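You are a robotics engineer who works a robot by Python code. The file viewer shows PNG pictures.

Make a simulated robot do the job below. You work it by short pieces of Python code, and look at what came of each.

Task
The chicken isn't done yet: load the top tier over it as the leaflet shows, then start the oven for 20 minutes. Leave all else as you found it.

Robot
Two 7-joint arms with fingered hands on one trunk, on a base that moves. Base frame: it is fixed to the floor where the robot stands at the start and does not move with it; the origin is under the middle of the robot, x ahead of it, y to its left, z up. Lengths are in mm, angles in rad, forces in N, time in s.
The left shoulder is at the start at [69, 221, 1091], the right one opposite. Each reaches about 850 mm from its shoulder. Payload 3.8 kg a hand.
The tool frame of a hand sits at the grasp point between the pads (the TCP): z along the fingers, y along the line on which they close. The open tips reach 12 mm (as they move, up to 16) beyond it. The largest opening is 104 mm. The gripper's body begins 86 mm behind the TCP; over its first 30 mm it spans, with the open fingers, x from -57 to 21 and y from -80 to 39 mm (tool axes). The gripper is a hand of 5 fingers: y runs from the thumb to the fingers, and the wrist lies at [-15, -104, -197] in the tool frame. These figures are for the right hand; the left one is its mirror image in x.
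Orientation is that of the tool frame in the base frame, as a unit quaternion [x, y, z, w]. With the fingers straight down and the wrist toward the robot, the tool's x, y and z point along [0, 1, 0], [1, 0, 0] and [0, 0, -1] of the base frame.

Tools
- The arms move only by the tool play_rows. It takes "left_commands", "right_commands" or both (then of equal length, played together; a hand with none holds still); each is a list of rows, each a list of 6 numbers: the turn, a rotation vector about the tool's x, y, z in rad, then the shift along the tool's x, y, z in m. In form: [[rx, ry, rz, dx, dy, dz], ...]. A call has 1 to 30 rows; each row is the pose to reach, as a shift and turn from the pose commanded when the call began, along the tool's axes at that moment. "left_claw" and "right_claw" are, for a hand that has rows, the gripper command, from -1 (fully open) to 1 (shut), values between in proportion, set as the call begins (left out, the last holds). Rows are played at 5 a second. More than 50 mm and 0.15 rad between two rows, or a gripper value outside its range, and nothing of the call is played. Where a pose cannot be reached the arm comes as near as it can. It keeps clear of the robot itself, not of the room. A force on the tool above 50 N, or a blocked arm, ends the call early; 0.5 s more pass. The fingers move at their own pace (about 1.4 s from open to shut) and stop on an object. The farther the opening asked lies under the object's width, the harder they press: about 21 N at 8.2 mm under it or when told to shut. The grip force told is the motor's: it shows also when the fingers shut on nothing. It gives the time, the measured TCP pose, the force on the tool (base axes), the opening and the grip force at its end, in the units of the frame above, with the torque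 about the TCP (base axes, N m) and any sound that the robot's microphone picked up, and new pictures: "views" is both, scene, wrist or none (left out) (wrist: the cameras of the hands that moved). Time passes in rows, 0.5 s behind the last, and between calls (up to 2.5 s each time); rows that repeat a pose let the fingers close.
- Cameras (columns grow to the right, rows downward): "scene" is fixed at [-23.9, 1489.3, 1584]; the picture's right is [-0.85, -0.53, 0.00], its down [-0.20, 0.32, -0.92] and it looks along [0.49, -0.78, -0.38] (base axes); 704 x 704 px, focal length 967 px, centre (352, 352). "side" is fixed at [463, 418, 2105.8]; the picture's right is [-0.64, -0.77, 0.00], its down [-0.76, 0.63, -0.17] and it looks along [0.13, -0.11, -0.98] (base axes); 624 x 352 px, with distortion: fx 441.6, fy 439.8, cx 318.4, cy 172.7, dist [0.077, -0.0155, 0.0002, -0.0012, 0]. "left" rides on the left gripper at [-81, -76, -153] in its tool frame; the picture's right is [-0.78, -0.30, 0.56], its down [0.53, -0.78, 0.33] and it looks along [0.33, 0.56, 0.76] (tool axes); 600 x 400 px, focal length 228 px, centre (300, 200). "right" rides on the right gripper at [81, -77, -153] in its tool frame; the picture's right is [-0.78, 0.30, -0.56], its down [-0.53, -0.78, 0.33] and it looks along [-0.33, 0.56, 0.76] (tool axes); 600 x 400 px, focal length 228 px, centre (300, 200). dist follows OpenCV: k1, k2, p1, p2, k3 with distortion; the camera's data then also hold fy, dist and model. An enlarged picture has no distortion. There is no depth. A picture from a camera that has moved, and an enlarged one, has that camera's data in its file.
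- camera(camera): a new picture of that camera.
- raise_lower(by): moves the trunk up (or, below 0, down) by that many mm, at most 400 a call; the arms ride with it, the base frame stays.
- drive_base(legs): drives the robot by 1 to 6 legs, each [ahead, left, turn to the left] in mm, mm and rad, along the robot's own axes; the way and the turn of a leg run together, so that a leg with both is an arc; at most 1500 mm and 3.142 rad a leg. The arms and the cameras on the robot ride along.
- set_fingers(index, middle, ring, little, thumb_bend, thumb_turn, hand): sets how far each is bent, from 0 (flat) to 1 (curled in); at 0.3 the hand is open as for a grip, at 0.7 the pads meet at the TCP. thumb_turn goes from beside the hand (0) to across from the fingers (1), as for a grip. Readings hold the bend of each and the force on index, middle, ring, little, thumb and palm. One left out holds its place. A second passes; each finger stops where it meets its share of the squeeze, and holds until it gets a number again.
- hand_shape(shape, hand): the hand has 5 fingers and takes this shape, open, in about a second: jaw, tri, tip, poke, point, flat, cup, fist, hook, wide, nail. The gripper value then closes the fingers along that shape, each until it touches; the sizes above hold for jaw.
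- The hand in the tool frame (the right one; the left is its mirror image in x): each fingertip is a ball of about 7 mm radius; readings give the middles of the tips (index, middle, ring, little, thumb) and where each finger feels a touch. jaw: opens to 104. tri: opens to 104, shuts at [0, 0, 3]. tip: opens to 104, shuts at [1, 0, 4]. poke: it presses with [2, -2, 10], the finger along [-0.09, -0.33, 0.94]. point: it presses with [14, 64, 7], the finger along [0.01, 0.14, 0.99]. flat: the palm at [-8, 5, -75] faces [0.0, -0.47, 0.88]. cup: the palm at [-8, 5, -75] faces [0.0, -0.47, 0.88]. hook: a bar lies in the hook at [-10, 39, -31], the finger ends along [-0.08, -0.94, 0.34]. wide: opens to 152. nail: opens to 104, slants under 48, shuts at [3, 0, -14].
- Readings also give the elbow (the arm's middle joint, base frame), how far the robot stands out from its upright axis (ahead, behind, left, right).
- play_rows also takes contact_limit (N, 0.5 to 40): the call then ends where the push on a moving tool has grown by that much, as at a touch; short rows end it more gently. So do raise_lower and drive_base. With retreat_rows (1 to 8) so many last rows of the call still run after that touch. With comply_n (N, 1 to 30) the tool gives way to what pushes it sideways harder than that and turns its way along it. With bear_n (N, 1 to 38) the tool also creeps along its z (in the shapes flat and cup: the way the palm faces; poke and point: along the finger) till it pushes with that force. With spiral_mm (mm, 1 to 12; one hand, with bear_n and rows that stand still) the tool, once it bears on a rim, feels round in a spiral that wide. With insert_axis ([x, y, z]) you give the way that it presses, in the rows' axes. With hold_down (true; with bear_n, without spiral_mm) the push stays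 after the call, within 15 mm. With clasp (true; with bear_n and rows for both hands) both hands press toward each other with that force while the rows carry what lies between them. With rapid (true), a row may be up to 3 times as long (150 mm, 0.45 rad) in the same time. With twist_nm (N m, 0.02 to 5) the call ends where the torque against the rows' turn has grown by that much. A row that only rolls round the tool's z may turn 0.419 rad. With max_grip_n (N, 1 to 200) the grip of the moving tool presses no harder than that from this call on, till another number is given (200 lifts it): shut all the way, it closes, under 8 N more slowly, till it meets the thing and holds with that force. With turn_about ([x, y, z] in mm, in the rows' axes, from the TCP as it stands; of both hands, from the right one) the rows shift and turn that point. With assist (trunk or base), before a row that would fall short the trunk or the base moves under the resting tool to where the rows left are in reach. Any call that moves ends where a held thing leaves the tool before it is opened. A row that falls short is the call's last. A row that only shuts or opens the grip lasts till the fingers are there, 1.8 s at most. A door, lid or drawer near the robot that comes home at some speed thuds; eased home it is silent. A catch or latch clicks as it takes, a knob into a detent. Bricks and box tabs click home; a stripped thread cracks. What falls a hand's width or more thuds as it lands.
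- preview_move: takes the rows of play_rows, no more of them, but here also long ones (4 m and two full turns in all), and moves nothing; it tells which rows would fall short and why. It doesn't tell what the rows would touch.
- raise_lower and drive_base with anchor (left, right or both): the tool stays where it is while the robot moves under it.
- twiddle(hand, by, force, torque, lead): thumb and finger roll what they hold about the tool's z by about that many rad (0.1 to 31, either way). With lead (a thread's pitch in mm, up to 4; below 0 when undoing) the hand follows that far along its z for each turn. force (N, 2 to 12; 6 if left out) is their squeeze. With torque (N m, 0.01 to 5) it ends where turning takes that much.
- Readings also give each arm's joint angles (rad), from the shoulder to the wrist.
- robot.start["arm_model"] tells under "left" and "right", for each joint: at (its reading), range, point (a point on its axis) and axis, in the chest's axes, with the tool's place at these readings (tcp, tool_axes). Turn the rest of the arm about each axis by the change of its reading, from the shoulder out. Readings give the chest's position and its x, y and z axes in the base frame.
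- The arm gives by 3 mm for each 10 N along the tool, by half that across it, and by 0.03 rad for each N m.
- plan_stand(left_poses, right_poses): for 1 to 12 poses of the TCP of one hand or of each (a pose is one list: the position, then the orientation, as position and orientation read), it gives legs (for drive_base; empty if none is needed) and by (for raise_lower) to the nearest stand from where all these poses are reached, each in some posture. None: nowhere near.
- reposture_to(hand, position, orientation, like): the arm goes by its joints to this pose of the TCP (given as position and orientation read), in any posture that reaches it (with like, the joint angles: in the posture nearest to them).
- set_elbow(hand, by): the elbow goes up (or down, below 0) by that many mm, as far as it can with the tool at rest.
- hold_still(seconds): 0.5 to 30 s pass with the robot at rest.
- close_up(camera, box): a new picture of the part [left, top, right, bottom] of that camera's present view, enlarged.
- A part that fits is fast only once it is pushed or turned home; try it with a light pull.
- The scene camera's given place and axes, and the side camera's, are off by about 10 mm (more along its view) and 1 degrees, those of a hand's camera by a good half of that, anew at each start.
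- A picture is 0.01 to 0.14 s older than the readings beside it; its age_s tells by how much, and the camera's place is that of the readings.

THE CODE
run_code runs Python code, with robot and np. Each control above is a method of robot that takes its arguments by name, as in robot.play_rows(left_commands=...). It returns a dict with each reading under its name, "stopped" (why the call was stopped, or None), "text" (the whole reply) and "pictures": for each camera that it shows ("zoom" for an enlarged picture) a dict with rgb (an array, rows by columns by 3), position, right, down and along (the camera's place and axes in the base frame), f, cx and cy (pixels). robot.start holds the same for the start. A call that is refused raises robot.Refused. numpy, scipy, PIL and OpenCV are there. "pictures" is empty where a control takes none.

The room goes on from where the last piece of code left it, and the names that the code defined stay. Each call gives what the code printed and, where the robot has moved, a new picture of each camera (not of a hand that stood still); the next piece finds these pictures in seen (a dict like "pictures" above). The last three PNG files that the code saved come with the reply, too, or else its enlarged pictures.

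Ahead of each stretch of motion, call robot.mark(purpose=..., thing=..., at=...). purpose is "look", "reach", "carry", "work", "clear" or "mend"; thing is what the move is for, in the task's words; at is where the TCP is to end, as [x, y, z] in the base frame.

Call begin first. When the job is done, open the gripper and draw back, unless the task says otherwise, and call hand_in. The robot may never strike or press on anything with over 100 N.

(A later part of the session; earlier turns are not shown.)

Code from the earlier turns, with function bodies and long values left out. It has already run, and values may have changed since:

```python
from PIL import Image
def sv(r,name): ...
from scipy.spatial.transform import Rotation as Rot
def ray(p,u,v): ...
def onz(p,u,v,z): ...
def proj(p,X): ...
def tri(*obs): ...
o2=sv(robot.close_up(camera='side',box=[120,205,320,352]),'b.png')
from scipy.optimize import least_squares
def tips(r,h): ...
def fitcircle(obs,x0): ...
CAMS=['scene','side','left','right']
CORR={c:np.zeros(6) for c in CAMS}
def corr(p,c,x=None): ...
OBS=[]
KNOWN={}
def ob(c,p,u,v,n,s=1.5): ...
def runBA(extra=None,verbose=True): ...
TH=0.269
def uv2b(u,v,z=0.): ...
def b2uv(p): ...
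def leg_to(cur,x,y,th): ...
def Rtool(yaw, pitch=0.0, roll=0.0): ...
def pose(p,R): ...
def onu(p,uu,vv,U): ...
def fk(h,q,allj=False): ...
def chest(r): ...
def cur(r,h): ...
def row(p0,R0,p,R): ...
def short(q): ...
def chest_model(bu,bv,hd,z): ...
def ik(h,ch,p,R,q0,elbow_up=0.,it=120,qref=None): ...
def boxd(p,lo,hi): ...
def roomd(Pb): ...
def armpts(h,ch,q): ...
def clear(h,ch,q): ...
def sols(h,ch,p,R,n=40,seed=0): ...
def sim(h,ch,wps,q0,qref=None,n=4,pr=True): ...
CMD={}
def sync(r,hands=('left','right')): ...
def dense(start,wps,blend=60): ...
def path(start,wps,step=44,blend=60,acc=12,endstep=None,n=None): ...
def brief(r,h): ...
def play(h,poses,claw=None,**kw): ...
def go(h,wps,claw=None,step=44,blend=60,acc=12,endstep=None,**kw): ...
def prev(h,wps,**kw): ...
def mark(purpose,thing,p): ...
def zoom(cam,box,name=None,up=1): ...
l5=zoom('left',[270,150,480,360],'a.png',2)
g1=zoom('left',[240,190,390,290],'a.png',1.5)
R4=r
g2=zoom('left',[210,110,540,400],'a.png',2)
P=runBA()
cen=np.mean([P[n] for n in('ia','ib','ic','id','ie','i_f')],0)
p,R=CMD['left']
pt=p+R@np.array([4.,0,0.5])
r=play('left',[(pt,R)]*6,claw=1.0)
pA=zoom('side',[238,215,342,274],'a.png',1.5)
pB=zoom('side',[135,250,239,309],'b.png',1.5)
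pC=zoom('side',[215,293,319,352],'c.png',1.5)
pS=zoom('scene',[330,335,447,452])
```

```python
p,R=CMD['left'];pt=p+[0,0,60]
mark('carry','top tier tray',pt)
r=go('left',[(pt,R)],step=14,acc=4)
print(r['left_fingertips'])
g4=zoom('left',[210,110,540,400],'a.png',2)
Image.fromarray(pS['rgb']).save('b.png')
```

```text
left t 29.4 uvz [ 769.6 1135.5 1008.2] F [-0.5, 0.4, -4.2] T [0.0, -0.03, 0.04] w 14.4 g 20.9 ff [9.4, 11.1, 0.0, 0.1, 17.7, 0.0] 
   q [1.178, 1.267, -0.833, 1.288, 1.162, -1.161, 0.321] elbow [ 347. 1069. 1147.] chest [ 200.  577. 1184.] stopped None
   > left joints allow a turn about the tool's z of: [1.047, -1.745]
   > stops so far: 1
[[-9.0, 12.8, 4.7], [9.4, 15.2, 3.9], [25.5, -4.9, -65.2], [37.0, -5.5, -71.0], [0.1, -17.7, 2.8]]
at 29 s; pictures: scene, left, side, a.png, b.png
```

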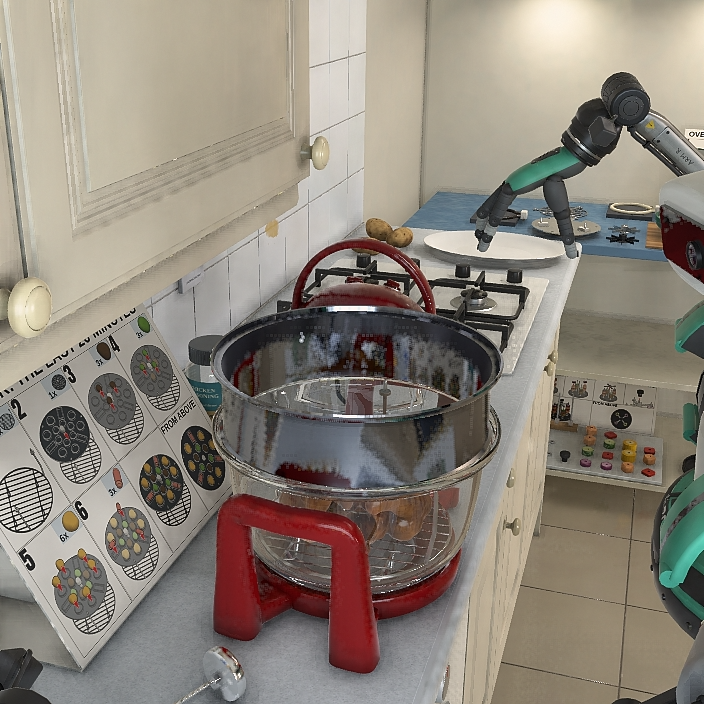

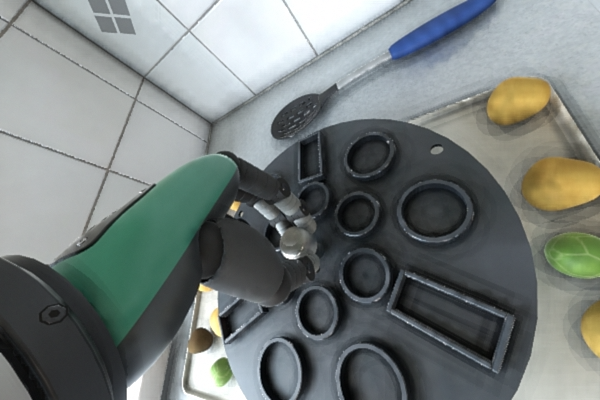

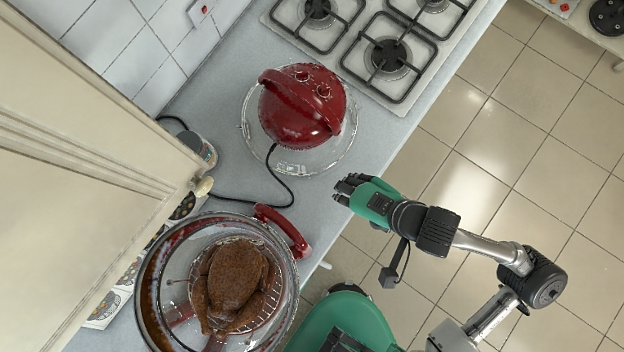

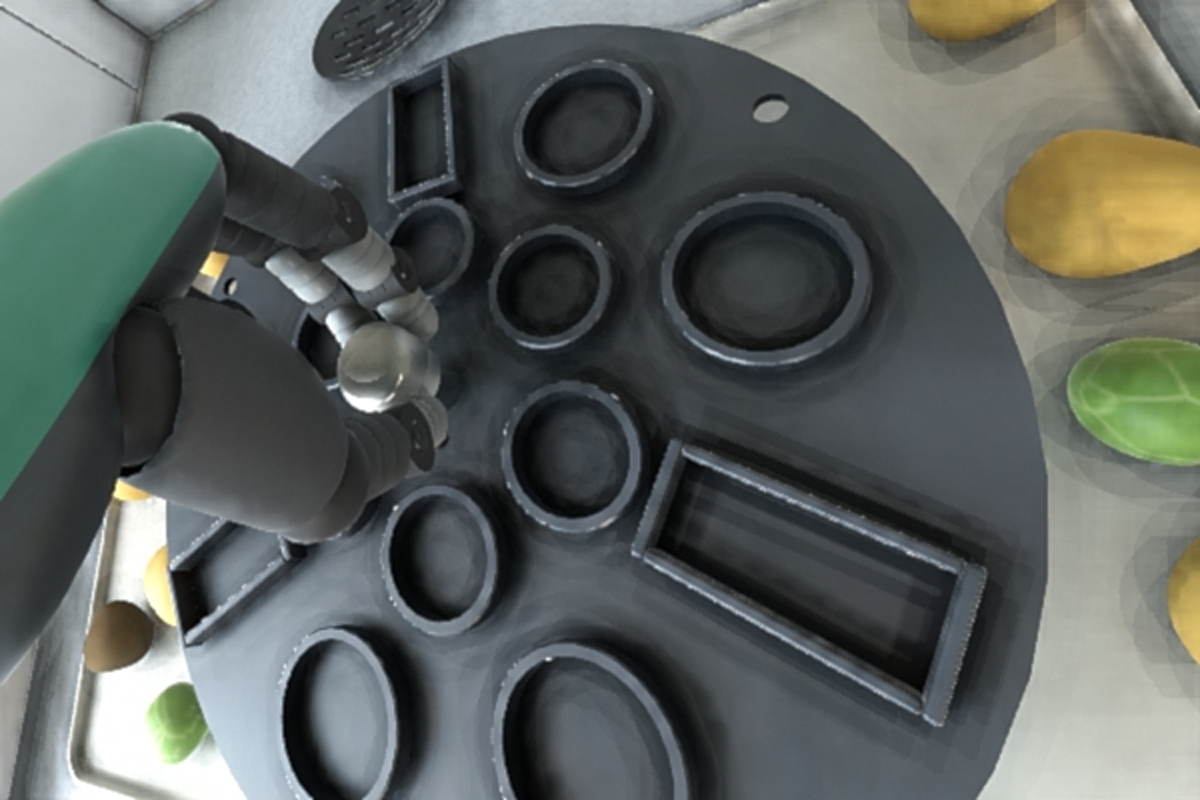

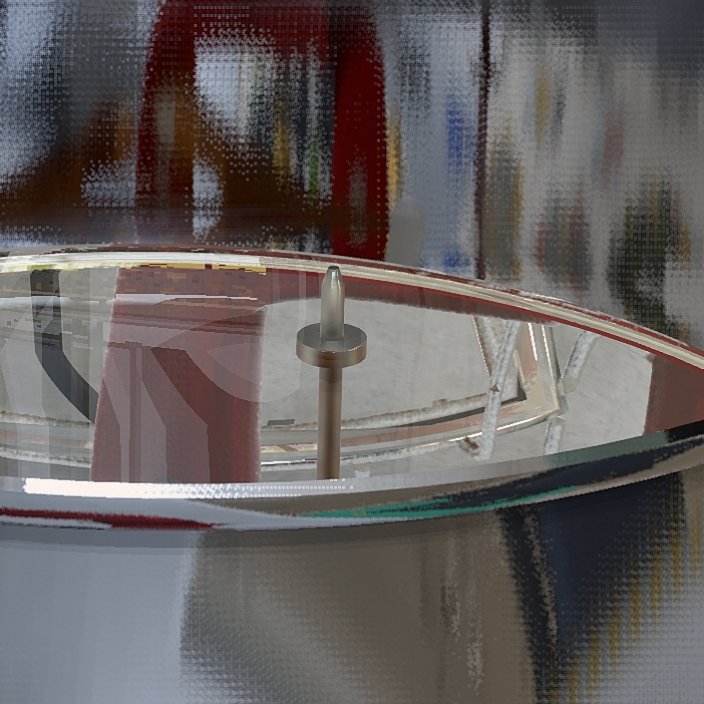

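```python
R5=r
OBS[:]=[o for o in OBS if o[4]!='postA']
ob('scene',pS,332,337,'postA',3);ob('side',pA,201,237,'postA',3)
P=runBA(verbose=False)
print(b2uv(P['postA']))
zc=P['postA'][2]
PO=np.array([onz(corr(p_,'side'),*uv,zc) for p_,uv in((pA,(201,237)),(pB,(316,287)),(pC,(293,433)))])
pc=PO.mean(0);d=b2uv(PO)-b2uv(pc);print(b2uv(PO),b2uv(pc),np.hypot(d[:,0],d[:,1]),np.degrees(np.arctan2(d[:,1],d[:,0])))
o_,d_=ray(corr(pS,'scene'),333,267);print('tip',b2uv(o_+d_*np.linalg.norm(P['postA'][:2]-o_[:2])/np.linalg.norm(d_[:2])))
def pol(r_,a,z): return np.array([r_*np.cos(np.radians(a)),r_*np.sin(np.radians(a)),z])
RIM=7.
TM={'hole1':pol(126.3,0,0),'hole3':pol(126.3,120,0),'hole2':pol(126.3,240,0),'tknob':np.array([0,0,39.])}
for n,a in dict(ib=0,ia=60,i_f=120,ie=180,id=240,ic=300).items(): TM[n]=pol(48.7,a,RIM)
for n,a in dict(o1=22,o2=-22,o3=262,o4=218,o5=142,o6=98).items(): TM[n]=pol(97.2,a,RIM)
def traypose(obs,x0,level=False,pr=True):
    def res(x):
        Rr=Rot.from_rotvec([x[3],x[4],0]).as_matrix()@Rot.from_euler('z',x[5]).as_matrix()
        out=[]
        for p_,d in obs:
            for n,uv in d.items(): out+=list(proj(p_,x[:3]+Rr@TM[n])-uv)
        if level: out+=[x[3]*3000,x[4]*3000]
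        return out
    s=least_squares(res,x0,x_scale=[1,1,1,.01,.01,.01]);x=s.x
    if pr: print('tray',b2uv(x[:3]).round(1),'tilt(uv)',b2uv([x[3],x[4],0])[:2].round(4),'yaw',np.degrees(x[5]-TH).round(2),'res',s.fun.round(1))
    return x[:3],Rot.from_rotvec([x[3],x[4],0]).as_matrix()@Rot.from_euler('z',x[5]).as_matrix()
x0=list(uv2b(770,1135,917))+[0,0,TH-1.04]
traypose([(corr(l5,'left'),dict(hole1=(828,153),hole2=(532,728),hole3=(305,231),ia=(518,229),ib=(629,276),ic=(637,412),id=(521,483),ie=(420,414),i_f=(423,295),o1=(671,138),o2=(801,293),o3=(633,621),o5=(315,328),o6=(392,186)))],x0)
x0[2]+=60
tc,tRr=traypose([(corr(g4,'left'),dict(hole1=(770,108),hole3=(230,286),ib=(550,286),ic=(570,456),id=(438,559),o1=(585,124),o2=(766,279)))],x0)
p,R=cur(R5,'left');T_in=(R.T@(tc-p),R.T@tRr);print(T_in)
```

```text
[ 666.482  332.285 1082.318]
[[ 666.292  332.247 1082.318]
 [ 776.387  519.432 1082.318]
 [ 558.805  521.233 1082.318]] [ 667.161  457.637 1082.318] [125.393 125.494 125.64 ] [-90.397  29.499 149.591]
tip [ 666.689  332.339 1098.624]
tray [ 770.2 1135.4  917.8] tilt(uv) [-0.003  0.006] yaw -59.85 res [-0.   1.8  0.7 -0.1  2.1  0.7  0.5 -1.7  0.5 -0.   0.8  0.3  0.7 -0.8 -0.6  0.1 -0.2 -0.1 -1.5 -0.5  0.  -0.6 -1.   1.  -1.1  0.3 -1.  -0.6]
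tray [ 768.8 1136.5  978.9] tilt(uv) [-0.018  0.027] yaw -59.26 res [ 2.5  2.6  0.3 -0.   0.  -0.3  1.5  0.5 -0.   0.7 -1.6 -2.  -2.6 -1.6]
(array([ 1.217, -0.24 , 29.262]), array([[-0.982,  0.187,  0.008],
       [ 0.187,  0.982,  0.027],
       [-0.003,  0.028, -1.   ]]))
at 29 s; pictures: none, as the robot has not moved
```

```python
L5=corr(l5,'left')
print([round(float(np.linalg.norm(b2uv(onz(L5,*uv,917.8))[:2]-[770.2,1135.4])),1) for uv in [(973,370),(600,31),(247,410),(620,773)]])
O2=corr(o2,'side')
print([round(float(np.linalg.norm(b2uv(onz(O2,*uv,1180))[:2]-[667,458])),1) for uv in [(108,205),(499,205),(305,15),(122,205),(486,205),(305,28)]])
def tool_for_tray(c,yawdeg):
    Rt=Rot.from_euler('z',TH+np.radians(yawdeg)).as_matrix();R=Rt@T_in[1].T;return c-R@T_in[0],R
pe,Re=tool_for_tray(uv2b(667.2,457.6,1120),-90.4)
Re=Rtool(-.193);pe=uv2b(667.2,457.6,1150)-Re@np.array([T_in[0][0],T_in[0][1],0]);print(b2uv(pe))
W=[(uv2b(745,1100,1100),Rtool(.3)),(uv2b(668,860,1250),Rtool(.05)),(pe+[0,0,100],Re,35),(pe,Re)]
prev('left',W,step=32,acc=7)
sim('left',chest(R5),[(w[0],w[1]) for w in W],R5['left_joint angles'])
for p_,R_ in path(CMD['left'],W,step=32,acc=7): print(b2uv(p_).round(),end=' ')
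```

```text
[138.1, 138.2, 136.8, 137.0]
[164.7, 168.3, 164.4, 152.8, 157.2, 153.0]
[ 667.202  456.36  1150.   ]
33 rows: every row is in reach
[ 745. 1100. 1100.] [ 1.31  1.31 -0.77  1.45  1.19 -1.39  0.34] 0.0 0.0 ({'counter': 185, 'cab': 77, 'knobs': 122, 'ring': 320}, array([ 339., 1075., 1165.]))
[ 668.  860. 1250.] [ 1.67  1.   -0.7   1.84  1.28 -1.95  0.67] 0.0 0.0 ({'counter': 224, 'cab': 51, 'knobs': 59, 'ring': 233}, array([ 417., 1032., 1201.]))
[ 667.  456. 1250.] [ 1.95 -0.02 -1.06  1.35  1.11 -1.85  1.03] 0.0 0.0 ({'counter': 228, 'cab': 49, 'knobs': 148, 'ring': 112}, array([ 518.,  766., 1273.]))
[ 667.  456. 1150.] [ 1.76  0.07 -1.17  1.58  1.02 -1.77  1.16] 0.0 0.0 ({'counter': 228, 'cab': 102, 'knobs': 175, 'ring': 66}, array([ 533.,  791., 1215.]))
[ 769. 1134. 1013.] [ 765. 1130. 1025.] [ 760. 1122. 1044.] [ 754. 1112. 1068.] [ 745. 1095. 1093.] [ 737. 1074. 1114.] [ 729. 1050. 1131.] [ 721. 1024. 1147.] [ 713.  999. 1163.] [ 704.  974. 1179.] [ 696.  948. 1195.] [ 688.  923. 1211.] [ 680.  897. 1226.] [ 674.  869. 1239.] [ 670.  839. 1246.] [ 668.  809. 1250.] [ 668.  778. 1250.] [ 668.  747. 1250.] [ 668.  715. 1250.] [ 668.  684. 1250.] [ 668.  653. 1250.] [ 668.  622. 1250.] [ 667.  591. 1250.] [ 667.  560. 1250.] [ 667.  529. 1250.] [ 667.  498. 1250.] [ 667.  468. 1244.] [ 667.  457. 1220.] [ 667.  456. 1196.] [ 667.  456. 1178.] [ 667.  456. 1164.] [ 667.  456. 1155.] [ 667.  456. 1150.]
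at 29 s; pictures: scene, side
```

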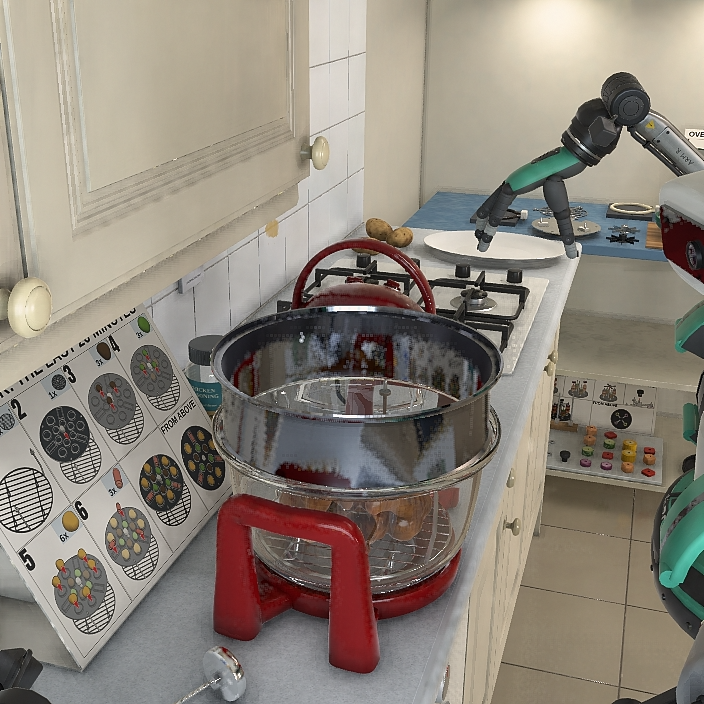

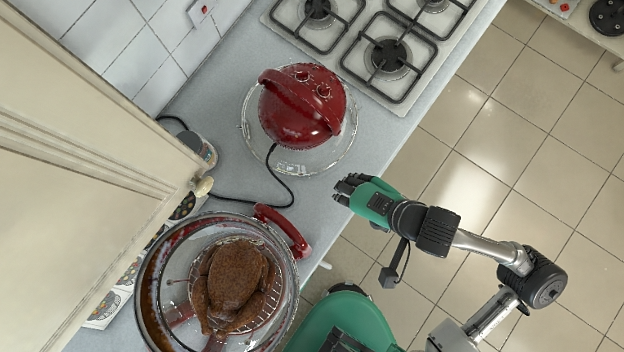

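```python
ph=pe+[0,0,80]
W=[(uv2b(745,1100,1100),Rtool(.3)),(uv2b(664,860,1245),Rtool(.05)),(ph+[0,0,12],Re,25),(ph,Re)]
mark('carry','top tier tray',ph)
r=go('left',W,step=33,acc=7)
R6=r
hs=zoom('scene',[200,270,520,450],'a.png',1.5)
hd=zoom('side',[125,205,320,352],'b.png',2)
hl=zoom('left',[210,110,540,400],'c.png',2)
```

```text
left t 36.3 uvz [ 666.6  455.3 1233.3] F [0.3, -0.7, -3.1] T [0.0, -0.02, -0.01] w 14.3 g 20.9 ff [8.7, 10.0, 0.1, 0.1, 17.7, 0.1] 
   q [2.114, 0.075, -1.307, 1.393, 1.356, -1.667, 1.121] elbow [ 503.  791. 1311.] chest [ 200.  577. 1183.] stopped None
   > left joints allow a turn about the tool's z of: [1.92, -1.047]
   > stops so far: 1
at 36 s; pictures: scene, left, side, a.png, b.png, c.png
```

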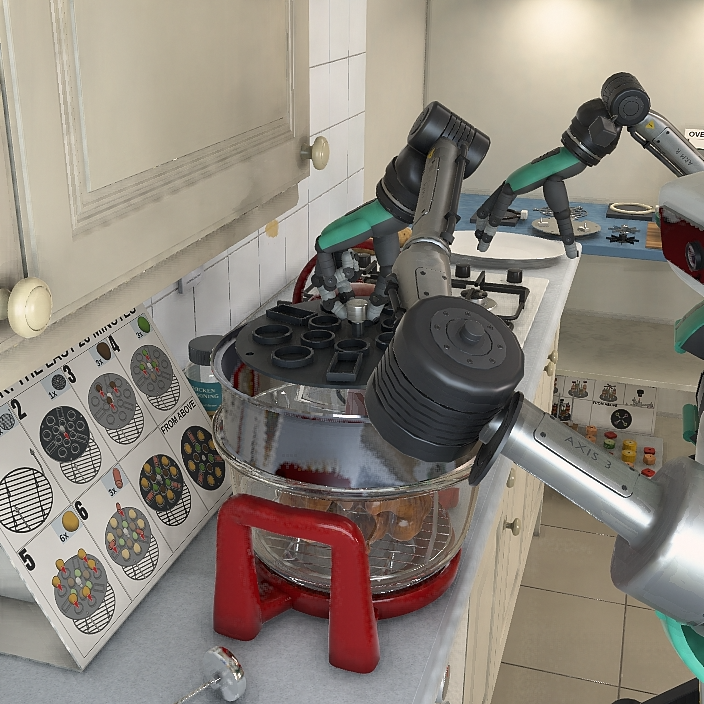

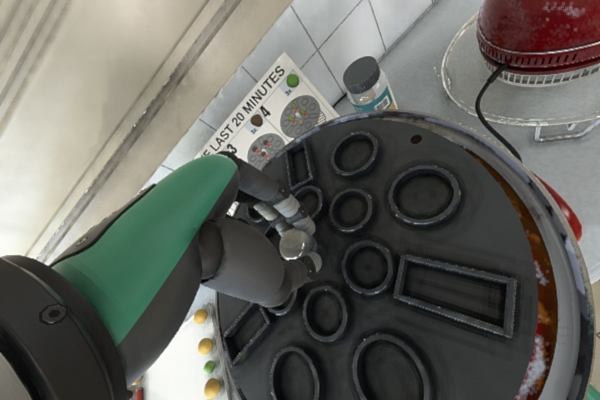

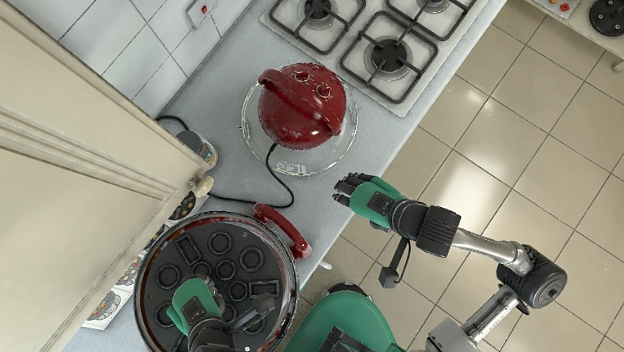

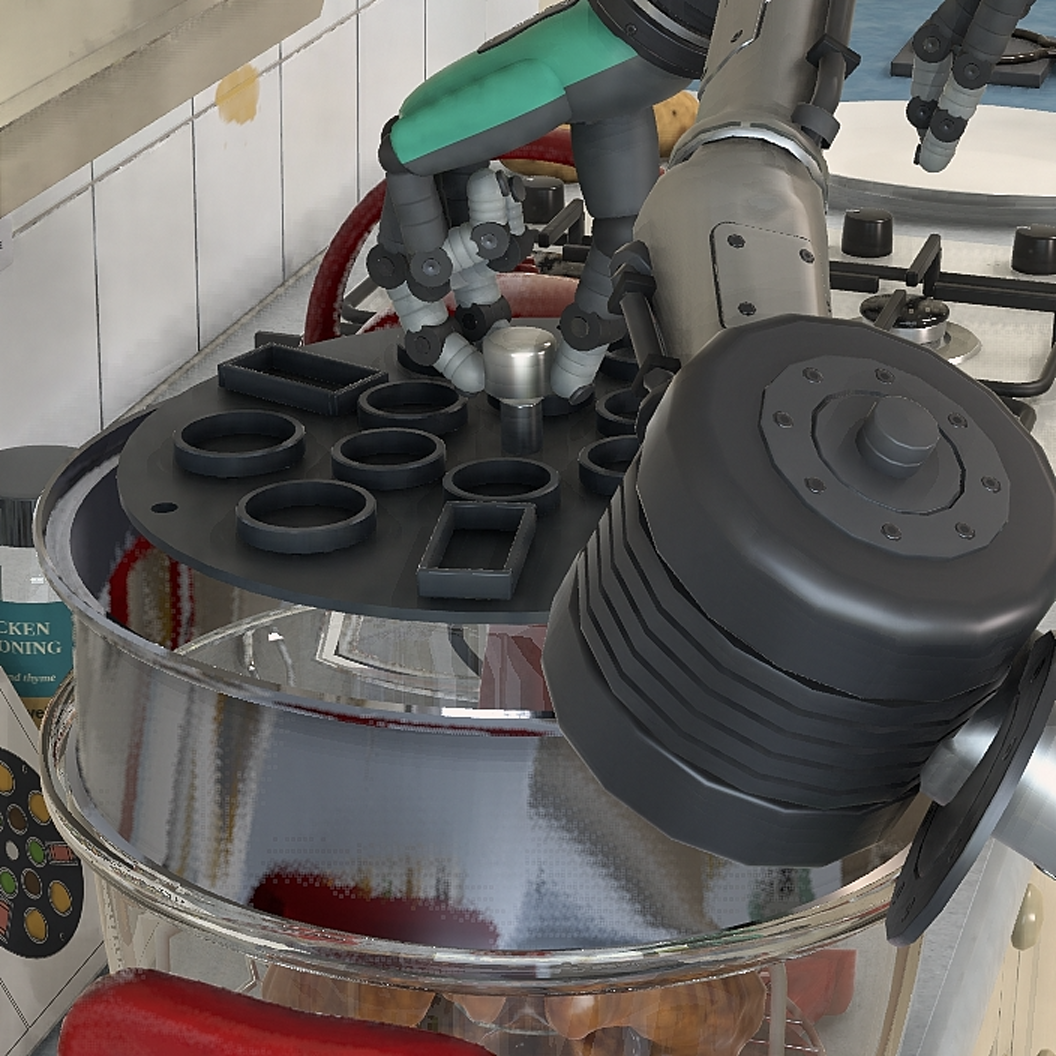

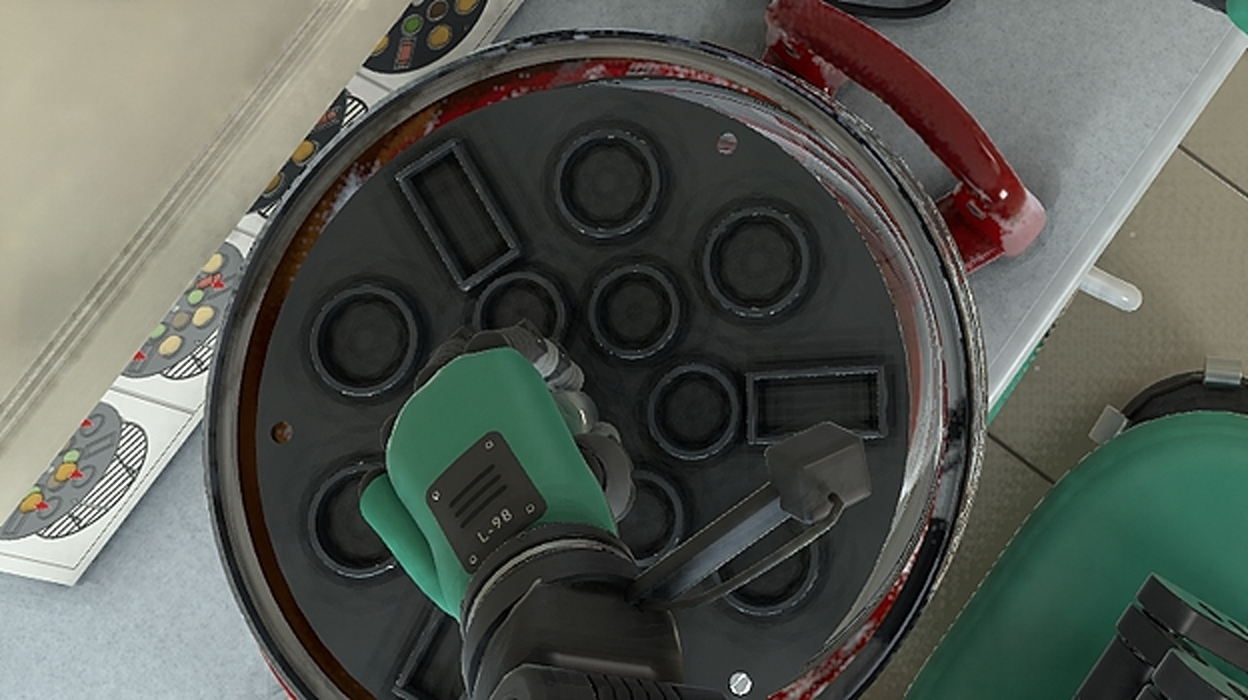

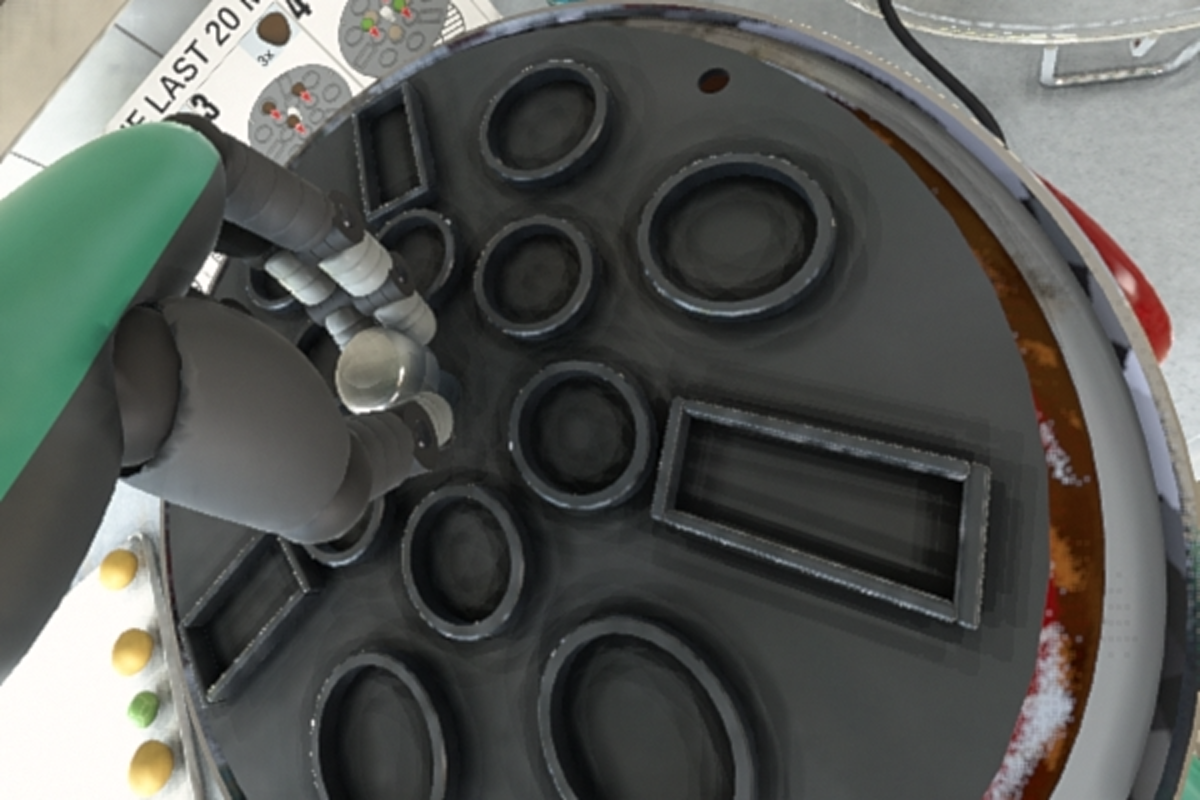

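```python
INIT={};RIGID={}
def kabsch(A,B):
    a,b=A.mean(0),B.mean(0);U,_,Vt=np.linalg.svd((A-a).T@(B-b));D=np.diag([1,1,np.sign(np.linalg.det(Vt.T@U.T))]);R=Vt.T@D@U.T;return b-R@a,R
def runBA(verbose=True):
    names=sorted({o[4] for o in OBS});X0=[]
    for n in names:
        if n in KNOWN: X0.append(KNOWN[n][0])
        elif n in INIT: X0.append(INIT[n])
        else: X0.append(tri(*[(corr(o[1],o[0]),o[2],o[3]) for o in OBS if o[4]==n])[0])
    x0=np.concatenate([CORR[c] for c in CAMS]+X0);ix={n:i for i,n in enumerate(names)}
    groups={}
    for i,o in enumerate(OBS): groups.setdefault((o[0],tuple(o[1]['position']),o[1]['f'],o[1]['cx'],o[1]['cy']),[]).append(i)
    G=[(OBS[I[0]][0],OBS[I[0]][1],np.array(I),np.array([ix[OBS[i][4]] for i in I]),np.array([OBS[i][2:4] for i in I],float),np.array([OBS[i][5] for i in I],float)) for I in groups.values()]
    def res(x):
        C={c:x[6*i:6*i+6] for i,c in enumerate(CAMS)};X=x[24:].reshape(-1,3);E=np.zeros((len(OBS),2))
        for c,p,I,J,uv,s in G: E[I]=(proj(corr(p,c,C[c]),X[J])-uv)/s[:,None]
        out=[E.ravel()]
        for c in CAMS:
            k=1 if c in('scene','side') else .55
            out+=[C[c][:3]/(0.014*k),C[c][3:]/(np.array([8,8,14])*k)]
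        for n in names:
            if n in KNOWN: out.append((X[ix[n]]-KNOWN[n][0])/KNOWN[n][1])
        for d in RIGID.values():
            ks=[k for k in d if k in ix];A=np.array([d[k] for k in ks]);B=X[[ix[k] for k in ks]];t,R=kabsch(A,B);out.append(((A@R.T+t-B)/.5).ravel())
        return np.concatenate(out)
    s=least_squares(res,x0,x_scale='jac',loss='soft_l1',f_scale=2,max_nfev=40)
    for i,c in enumerate(CAMS): CORR[c]=s.x[6*i:6*i+6]
    P={n:s.x[24+3*i:27+3*i] for i,n in enumerate(names)};INIT.update(P)
    if verbose:
        for c in CAMS: print(c,CORR[c].round(4))
        for i,o in enumerate(OBS):
            e=s.fun[2*i:2*i+2]
            if np.hypot(*e)>2: print('  res',o[0],o[4],e*o[5])
    return P
RIGID['t0']={k:v for k,v in TM.items() if k!='tknob'}
D6={'side':(hd,dict(hole1=(727,144),hole3=(282,432),hole2=(740,684),o1=(607,182),o2=(756,261),ib=(634,310),ic=(693,412),o6=(363,339))),
    'scene':(hs,dict(hole3=(164,507),o6=(240,428),o5=(306,502),i_f=(388,445),ia=(412,395),ie=(501,474))),
    'left':(hl,dict(hole1=(713,81),o1=(545,122),o2=(736,236),ib=(533,276),ic=(579,434),id=(463,560)))}
x0=list(uv2b(667,457,1203))+[0,0,TH-1.45]
for c,(p_,d) in D6.items(): traypose([(corr(p_,c),d)],x0)
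tc,tRr=traypose([(corr(p_,c),d) for c,(p_,d) in D6.items()],x0)
for c,(p_,d) in D6.items():
    for n,uv in d.items(): ob(c,p_,*uv,'t6'+n,1.5 if c!='left' else 2.5);INIT['t6'+n]=tc+tRr@TM[n]
RIGID['t6']={'t6'+k:v for k,v in TM.items()}
for n,uv in dict(p1=(118,569),p2=(132,652),s1=(143,710),p3=(150,768)).items(): ob('left',hl,*uv,n,3)
ob('side',pB,316,287,'postB',3);ob('side',pC,293,433,'postC',3);INIT['postB']=PO[1];INIT['postC']=PO[2]
KNOWN['postB']=(PO[1],np.array([50,50,3]));KNOWN['postC']=(PO[2],np.array([50,50,3]))
RIGID['posts']={'postA':TM['hole1'],'postB':TM['hole3'],'postC':TM['hole2']}
P=runBA()
tc,tRr=traypose([(corr(p_,c),d) for c,(p_,d) in D6.items()],x0)
PO=np.array([P['postA'],P['postB'],P['postC']]);pc=PO.mean(0);d=b2uv(PO)-b2uv(pc);print(b2uv(PO),b2uv(pc),np.hypot(d[:,0],d[:,1]),np.degrees(np.arctan2(d[:,1],d[:,0])))
```

```text
tray [ 667.9  457.2 1197.7] tilt(uv) [-0.022  0.031] yaw -81.61 res [-1.2  0.1  0.6 -0.  -1.2  0.1 -0.5 -0.7  1.4 -0.1  0.1  0.7  1.2 -0.5 -0.4  0.3]
tray [ 666.6  455.1 1205.9] tilt(uv) [-0.02   0.042] yaw -81.48 res [ 2.3 -2.6 -2.5  2.6 -1.4  1.2 -0.1 -0.2  1.  -1.1  0.7  0.1]
tray [ 665.9  458.6 1201.3] tilt(uv) [-0.033  0.033] yaw -81.71 res [ 2.8  2.6 -1.4 -2.4 -3.5 -1.8  1.6 -0.3  0.3  0.8  0.6  0.9]
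tray [ 666.   457.4 1204.5] tilt(uv) [0.002 0.027] yaw -81.53 res [ 0.2  2.7 -4.4  5.8 -0.3  7.1  0.2  1.9  3.2  2.7  0.7  4.   2.3  3.5 -3.3  4.6  0.5 -4.8 -3.3  3.5 -2.4  0.5 -0.5  2.8  0.8  4.3  0.4  4.   5.5  0.7  0.4
 -6.6  0.6 -6.5  2.8 -5.5  2.1 -4.3 -1.3 -2.2]
scene [  0.007   0.001  -0.007  -2.534 -12.002   8.491]
side [ -0.003  -0.     -0.012  13.555  -2.203 -11.366]
left [ 0.003  0.    -0.001 -1.916  0.135  3.255]
right [-0.003  0.004  0.001  2.591 -0.529 -0.07 ]
  res left id [-0.715  3.137]
  res left tknob [-1.608  2.076]
tray [ 665.   458.4 1204.7] tilt(uv) [-0.01   0.035] yaw -81.37 res [-0.8 -0.2 -0.   0.2 -1.5  1.2 -0.2 -1.1  1.6 -0.4  0.2  0.4  1.2 -0.5 -0.7  0.2  1.7 -3.8 -2.8  2.5 -1.2  0.9  0.2  0.9  1.   0.8  1.5  1.9  2.8  2.7 -2.
 -2.9 -2.  -3.5  1.1 -1.4  0.7  0.3 -1.4  3. ]
[[ 665.142  334.67  1081.605]
 [ 775.055  523.699 1082.017]
 [ 556.242  524.367 1082.24 ]] [ 665.48   460.912 1081.954] [126.242 126.289 126.33 ] [-90.153  29.813 149.848]
at 36 s; pictures: none, as the robot has not moved
```

```python
tRr=Rot.from_rotvec(uv2b(-.018,.035,0)).as_matrix()@Rot.from_euler('z',TH+np.radians(-81.5)).as_matrix()
p,R=cur(R6,'left');T_in=(R.T@(tc-p),R.T@tRr)
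pe,Re=tool_for_tray(uv2b(665.5,460.9,1113),-90.16);print(b2uv(pe))
off=CMD['left'][0]-p;print(off,Rot.from_matrix(CMD['left'][1]@R.T).as_rotvec())
mark('carry','top tier tray',pe)
r=go('left',[(pe,Re)],step=11,acc=2.5)
R7=r
hd=zoom('side',[135,215,310,352],'a.png',2)
hl=zoom('left',[210,110,540,400],'b.png',2)
```

```text
[ 665.523  457.216 1141.538]
[ 0.322  1.168 -3.3  ] [-0.001 -0.001 -0.   ]
left t 38.9 uvz [ 664.8  456.8 1142.4] F [-0.3, 0.2, -3.2] T [-0.03, 0.0, 0.0] w 14.6 g 21.1 ff [7.9, 12.2, 0.0, 0.1, 18.9, 0.0] 
   q [1.962, 0.185, -1.4, 1.648, 1.248, -1.504, 1.131] elbow [ 524.  821. 1267.] chest [ 200.  577. 1184.] stopped None
   > left joints allow a turn about the tool's z of: [2.269, -1.571]
   > stops so far: 1
at 39 s; pictures: scene, left, side, a.png, b.png
```

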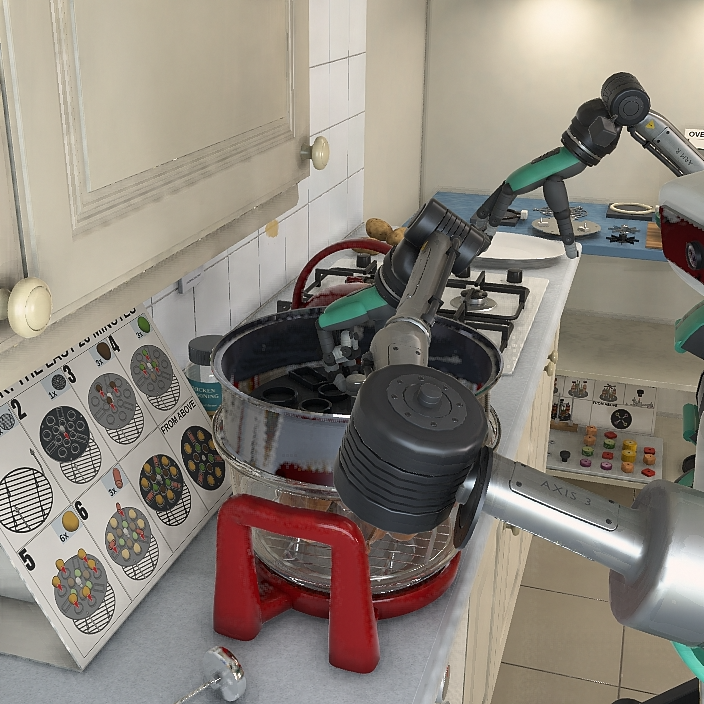

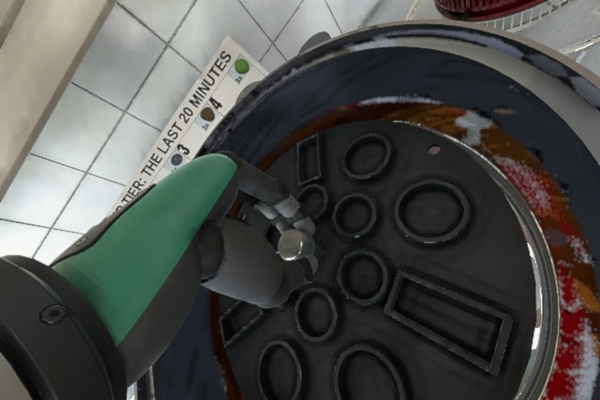

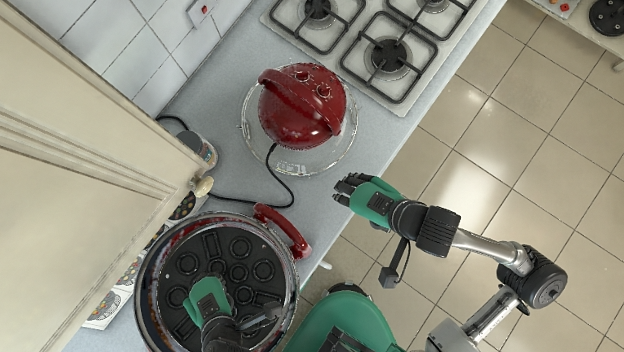

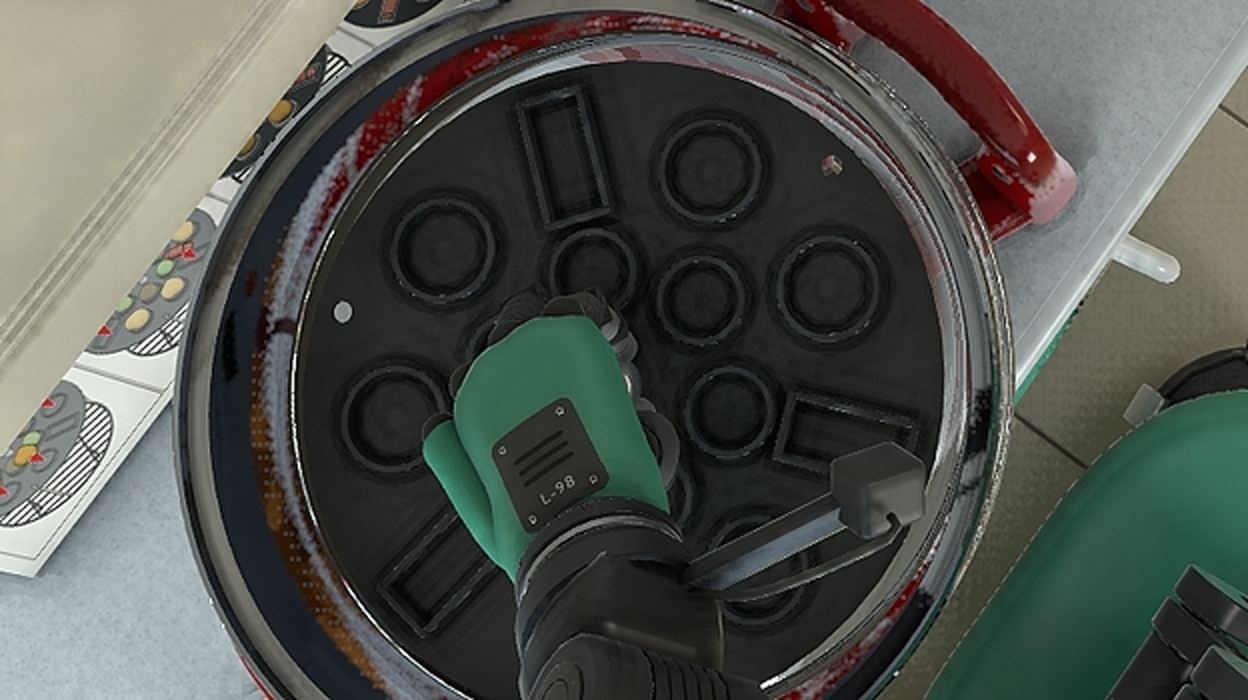

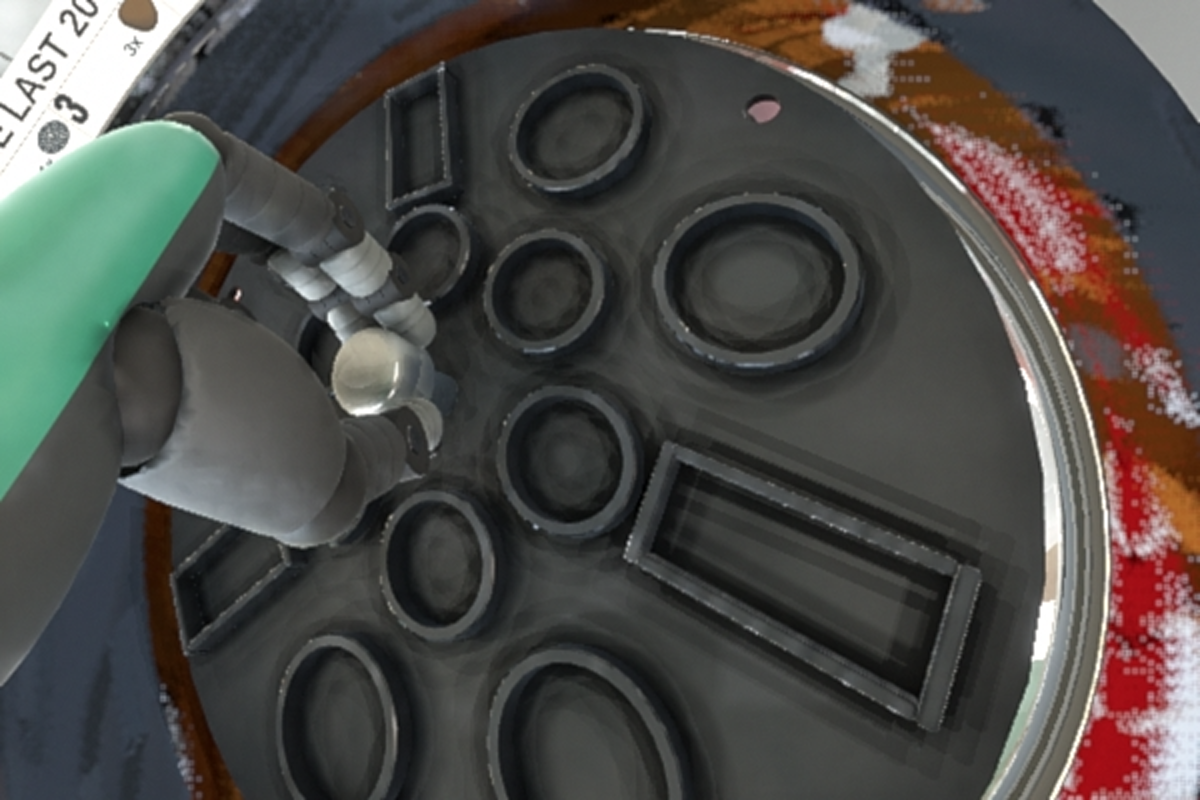

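```python
x0=list(uv2b(665,460,1113))+[0,0,TH-1.7]
D7=[(corr(hd,'side'),dict(hole1=(831,165),hole3=(342,312),o1=(711,168),o2=(827,286),ib=(700,298),ic=(728,412),o6=(442,249))),(corr(hl,'left'),dict(hole1=(764,108),o1=(578,128),o2=(757,281),ib=(546,290),ic=(566,460),id=(438,563)))]
tc,tRr=traypose(D7,x0)
for i in range(3):
    q=robot.close_up(camera='left',box=[210,110,540,400]);print(q.get('time_s'))
hl2=zoom('left',[210,110,540,400],'b.png',2)
hd2=zoom('side',[135,215,310,352],'a.png',2)
```

```text
tray [ 664.6  460.6 1114. ] tilt(uv) [-0.005  0.009] yaw -98.05 res [ 1.9 -0.9  1.  -2.5  1.  -1.5  4.6 -0.4  3.  -0.8  3.9 -1.9  0.7 -2.7 -2.3  3.5 -3.4 -1.2 -3.1 -1.7 -2.3  1.   0.9  1.6 -0.9  3.3]
None
None
None
at 39 s; pictures: b.png, a.png
```

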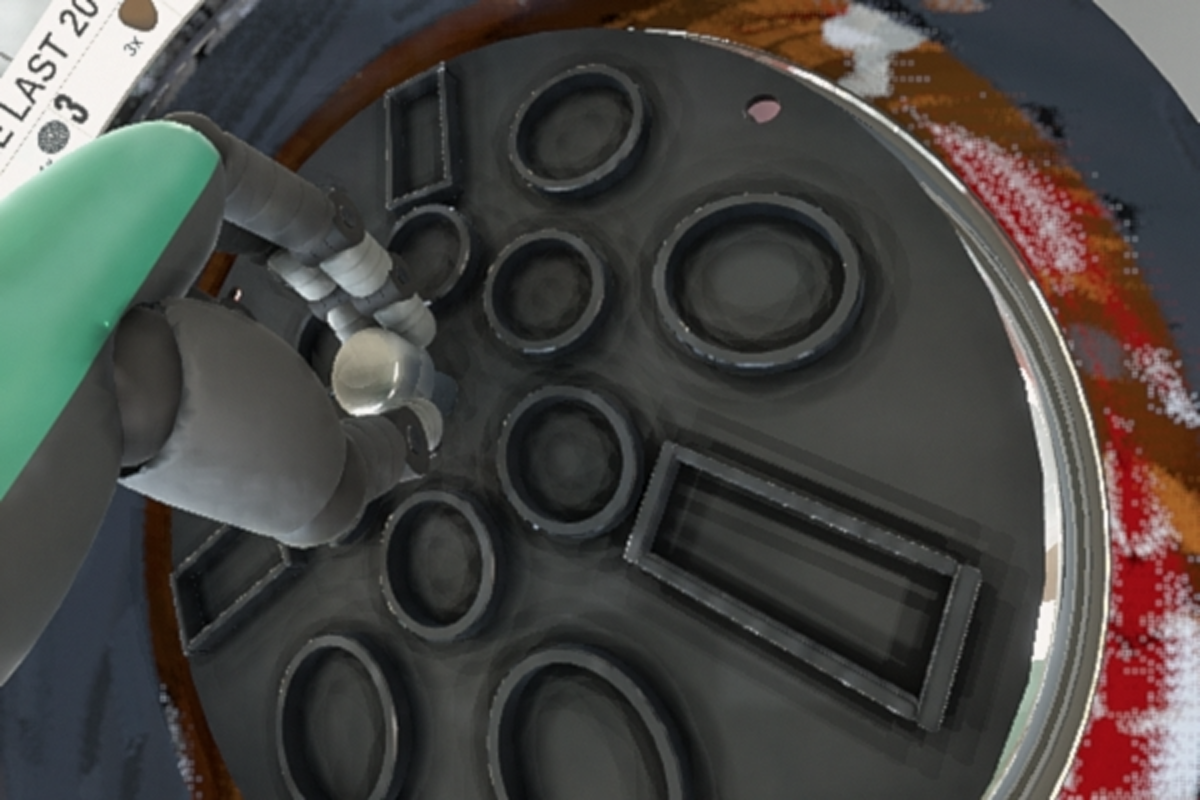

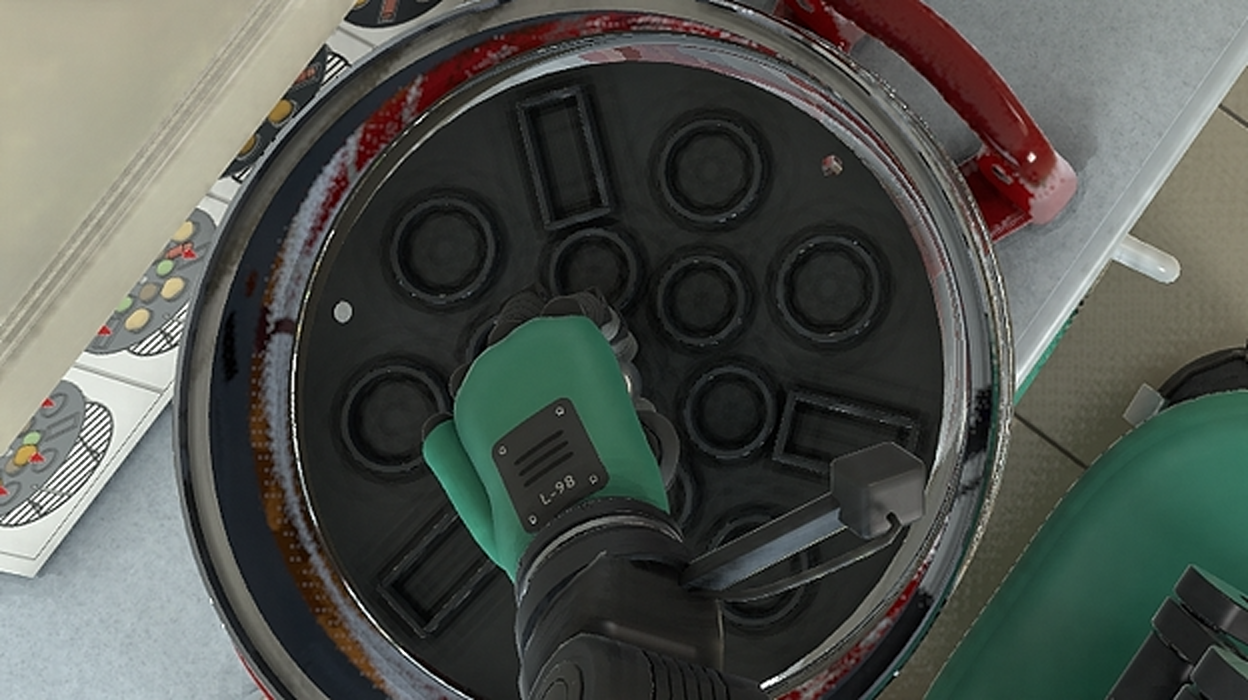

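```python
from scipy.ndimage import map_coordinates,gaussian_filter
from scipy.optimize import minimize
def gray(p_): 
    g=np.log(p_['rgb'].astype(float).mean(2)+8);return gaussian_filter(g,1.5)-gaussian_filter(g,12)
gx,gy=np.meshgrid(np.arange(-135,135,1.),np.arange(-135,135,1.));m=np.hypot(gx,gy)
GP=np.stack([gx,gy,gx*0+6],-1)[(m<132)&(m>30)]
def samp(g,p_,c,R,pts):
    uv=proj(p_,c+pts@R.T);return map_coordinates(g,[uv[:,1],uv[:,0]],order=1,mode='nearest'),uv
class Track:
    def __init__(s,refs,c,R):
        s.refs=[]
        for cam,p_,mask in refs:
            val,uv=samp(gray(p_),corr(p_,cam),c,R,GP);k=mask(uv[:,0],uv[:,1]);s.refs.append((cam,GP[k],val[k]-val[k].mean()))
        s.c,s.R=c,R
    def __call__(s,pics,c0=None,free=True):
        c0=s.c if c0 is None else c0;gs=[gray(p_) for p_ in pics];cs=[corr(p_,r_[0]) for p_,r_ in zip(pics,s.refs)]
        def mk(x): return c0+x[:3],Rot.from_rotvec([x[3]/130,x[4]/130,0]).as_matrix()@Rot.from_euler('z',x[5]/130).as_matrix()@s.R
        def cost(x):
            c,R=mk(x);t=0
            for g,p_,(cam,pts,val) in zip(gs,cs,s.refs):
                v=samp(g,p_,c,R,pts)[0];v=v-v.mean();t-=v@val/np.linalg.norm(v)/np.linalg.norm(val)
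            return t
        a=min(np.arange(-45,45,1.),key=lambda a:cost(np.array([0,0,0,0,0,a])));x=np.array([0,0,0,0,0,a])
        o=minimize(cost,x,method='Powell',options=dict(xtol=.02,ftol=1e-4));c,R=mk(o.x)
        yaw=np.degrees(np.arctan2(R[1,0],R[0,0])-TH);print('tray',b2uv(c).round(1),'normal',b2uv(R[:,2])[:2].round(3),'yaw',round(yaw,2),'ncc',round(-o.fun,2));return c,R,yaw
TRK=Track([('left',hl,lambda u,v:(u>470)&(u<1020)&(v>50)&(v<790)|((v>570)&(v<790)&(u>200)&(u<1000))),('side',hd,lambda u,v:(v<280)|((u>690)&(v<430))|(u<410))],tc,tRr)
def tpics(): return [zoom('left',[210,110,540,400],None,2),zoom('side',[135,215,310,352],None,2)]
TRK([hl2,hd2])
for i in range(3):
    r=robot.hold_still(seconds=0.5);print(r['time_s'],r['left_fingertips'][:2],r['left_fingertips'][4]);TRK(tpics())
```

```text
tray [ 664.6  460.6 1114. ] normal [0.009 0.005] yaw -98.05 ncc 2.0
39.4 [[-7.7, 9.8, 3.8], [8.0, 15.1, 4.3]] [0.5, -17.4, 1.1]
tray [ 664.5  460.3 1114. ] normal [0.01  0.004] yaw -98.06 ncc 1.97
39.9 [[-7.7, 9.8, 3.8], [8.0, 15.1, 4.3]] [0.5, -17.4, 1.1]
tray [ 664.5  460.1 1114. ] normal [0.01  0.005] yaw -97.85 ncc 1.96
40.4 [[-7.8, 10.6, 3.5], [8.0, 15.1, 4.3]] [0.0, -17.4, 2.2]
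tray [ 664.3  459.7 1114. ] normal [0.009 0.006] yaw -96.18 ncc 1.93
at 40 s; pictures: scene, side, 124_zoom.png, 126_zoom.png, 127_zoom.png
```

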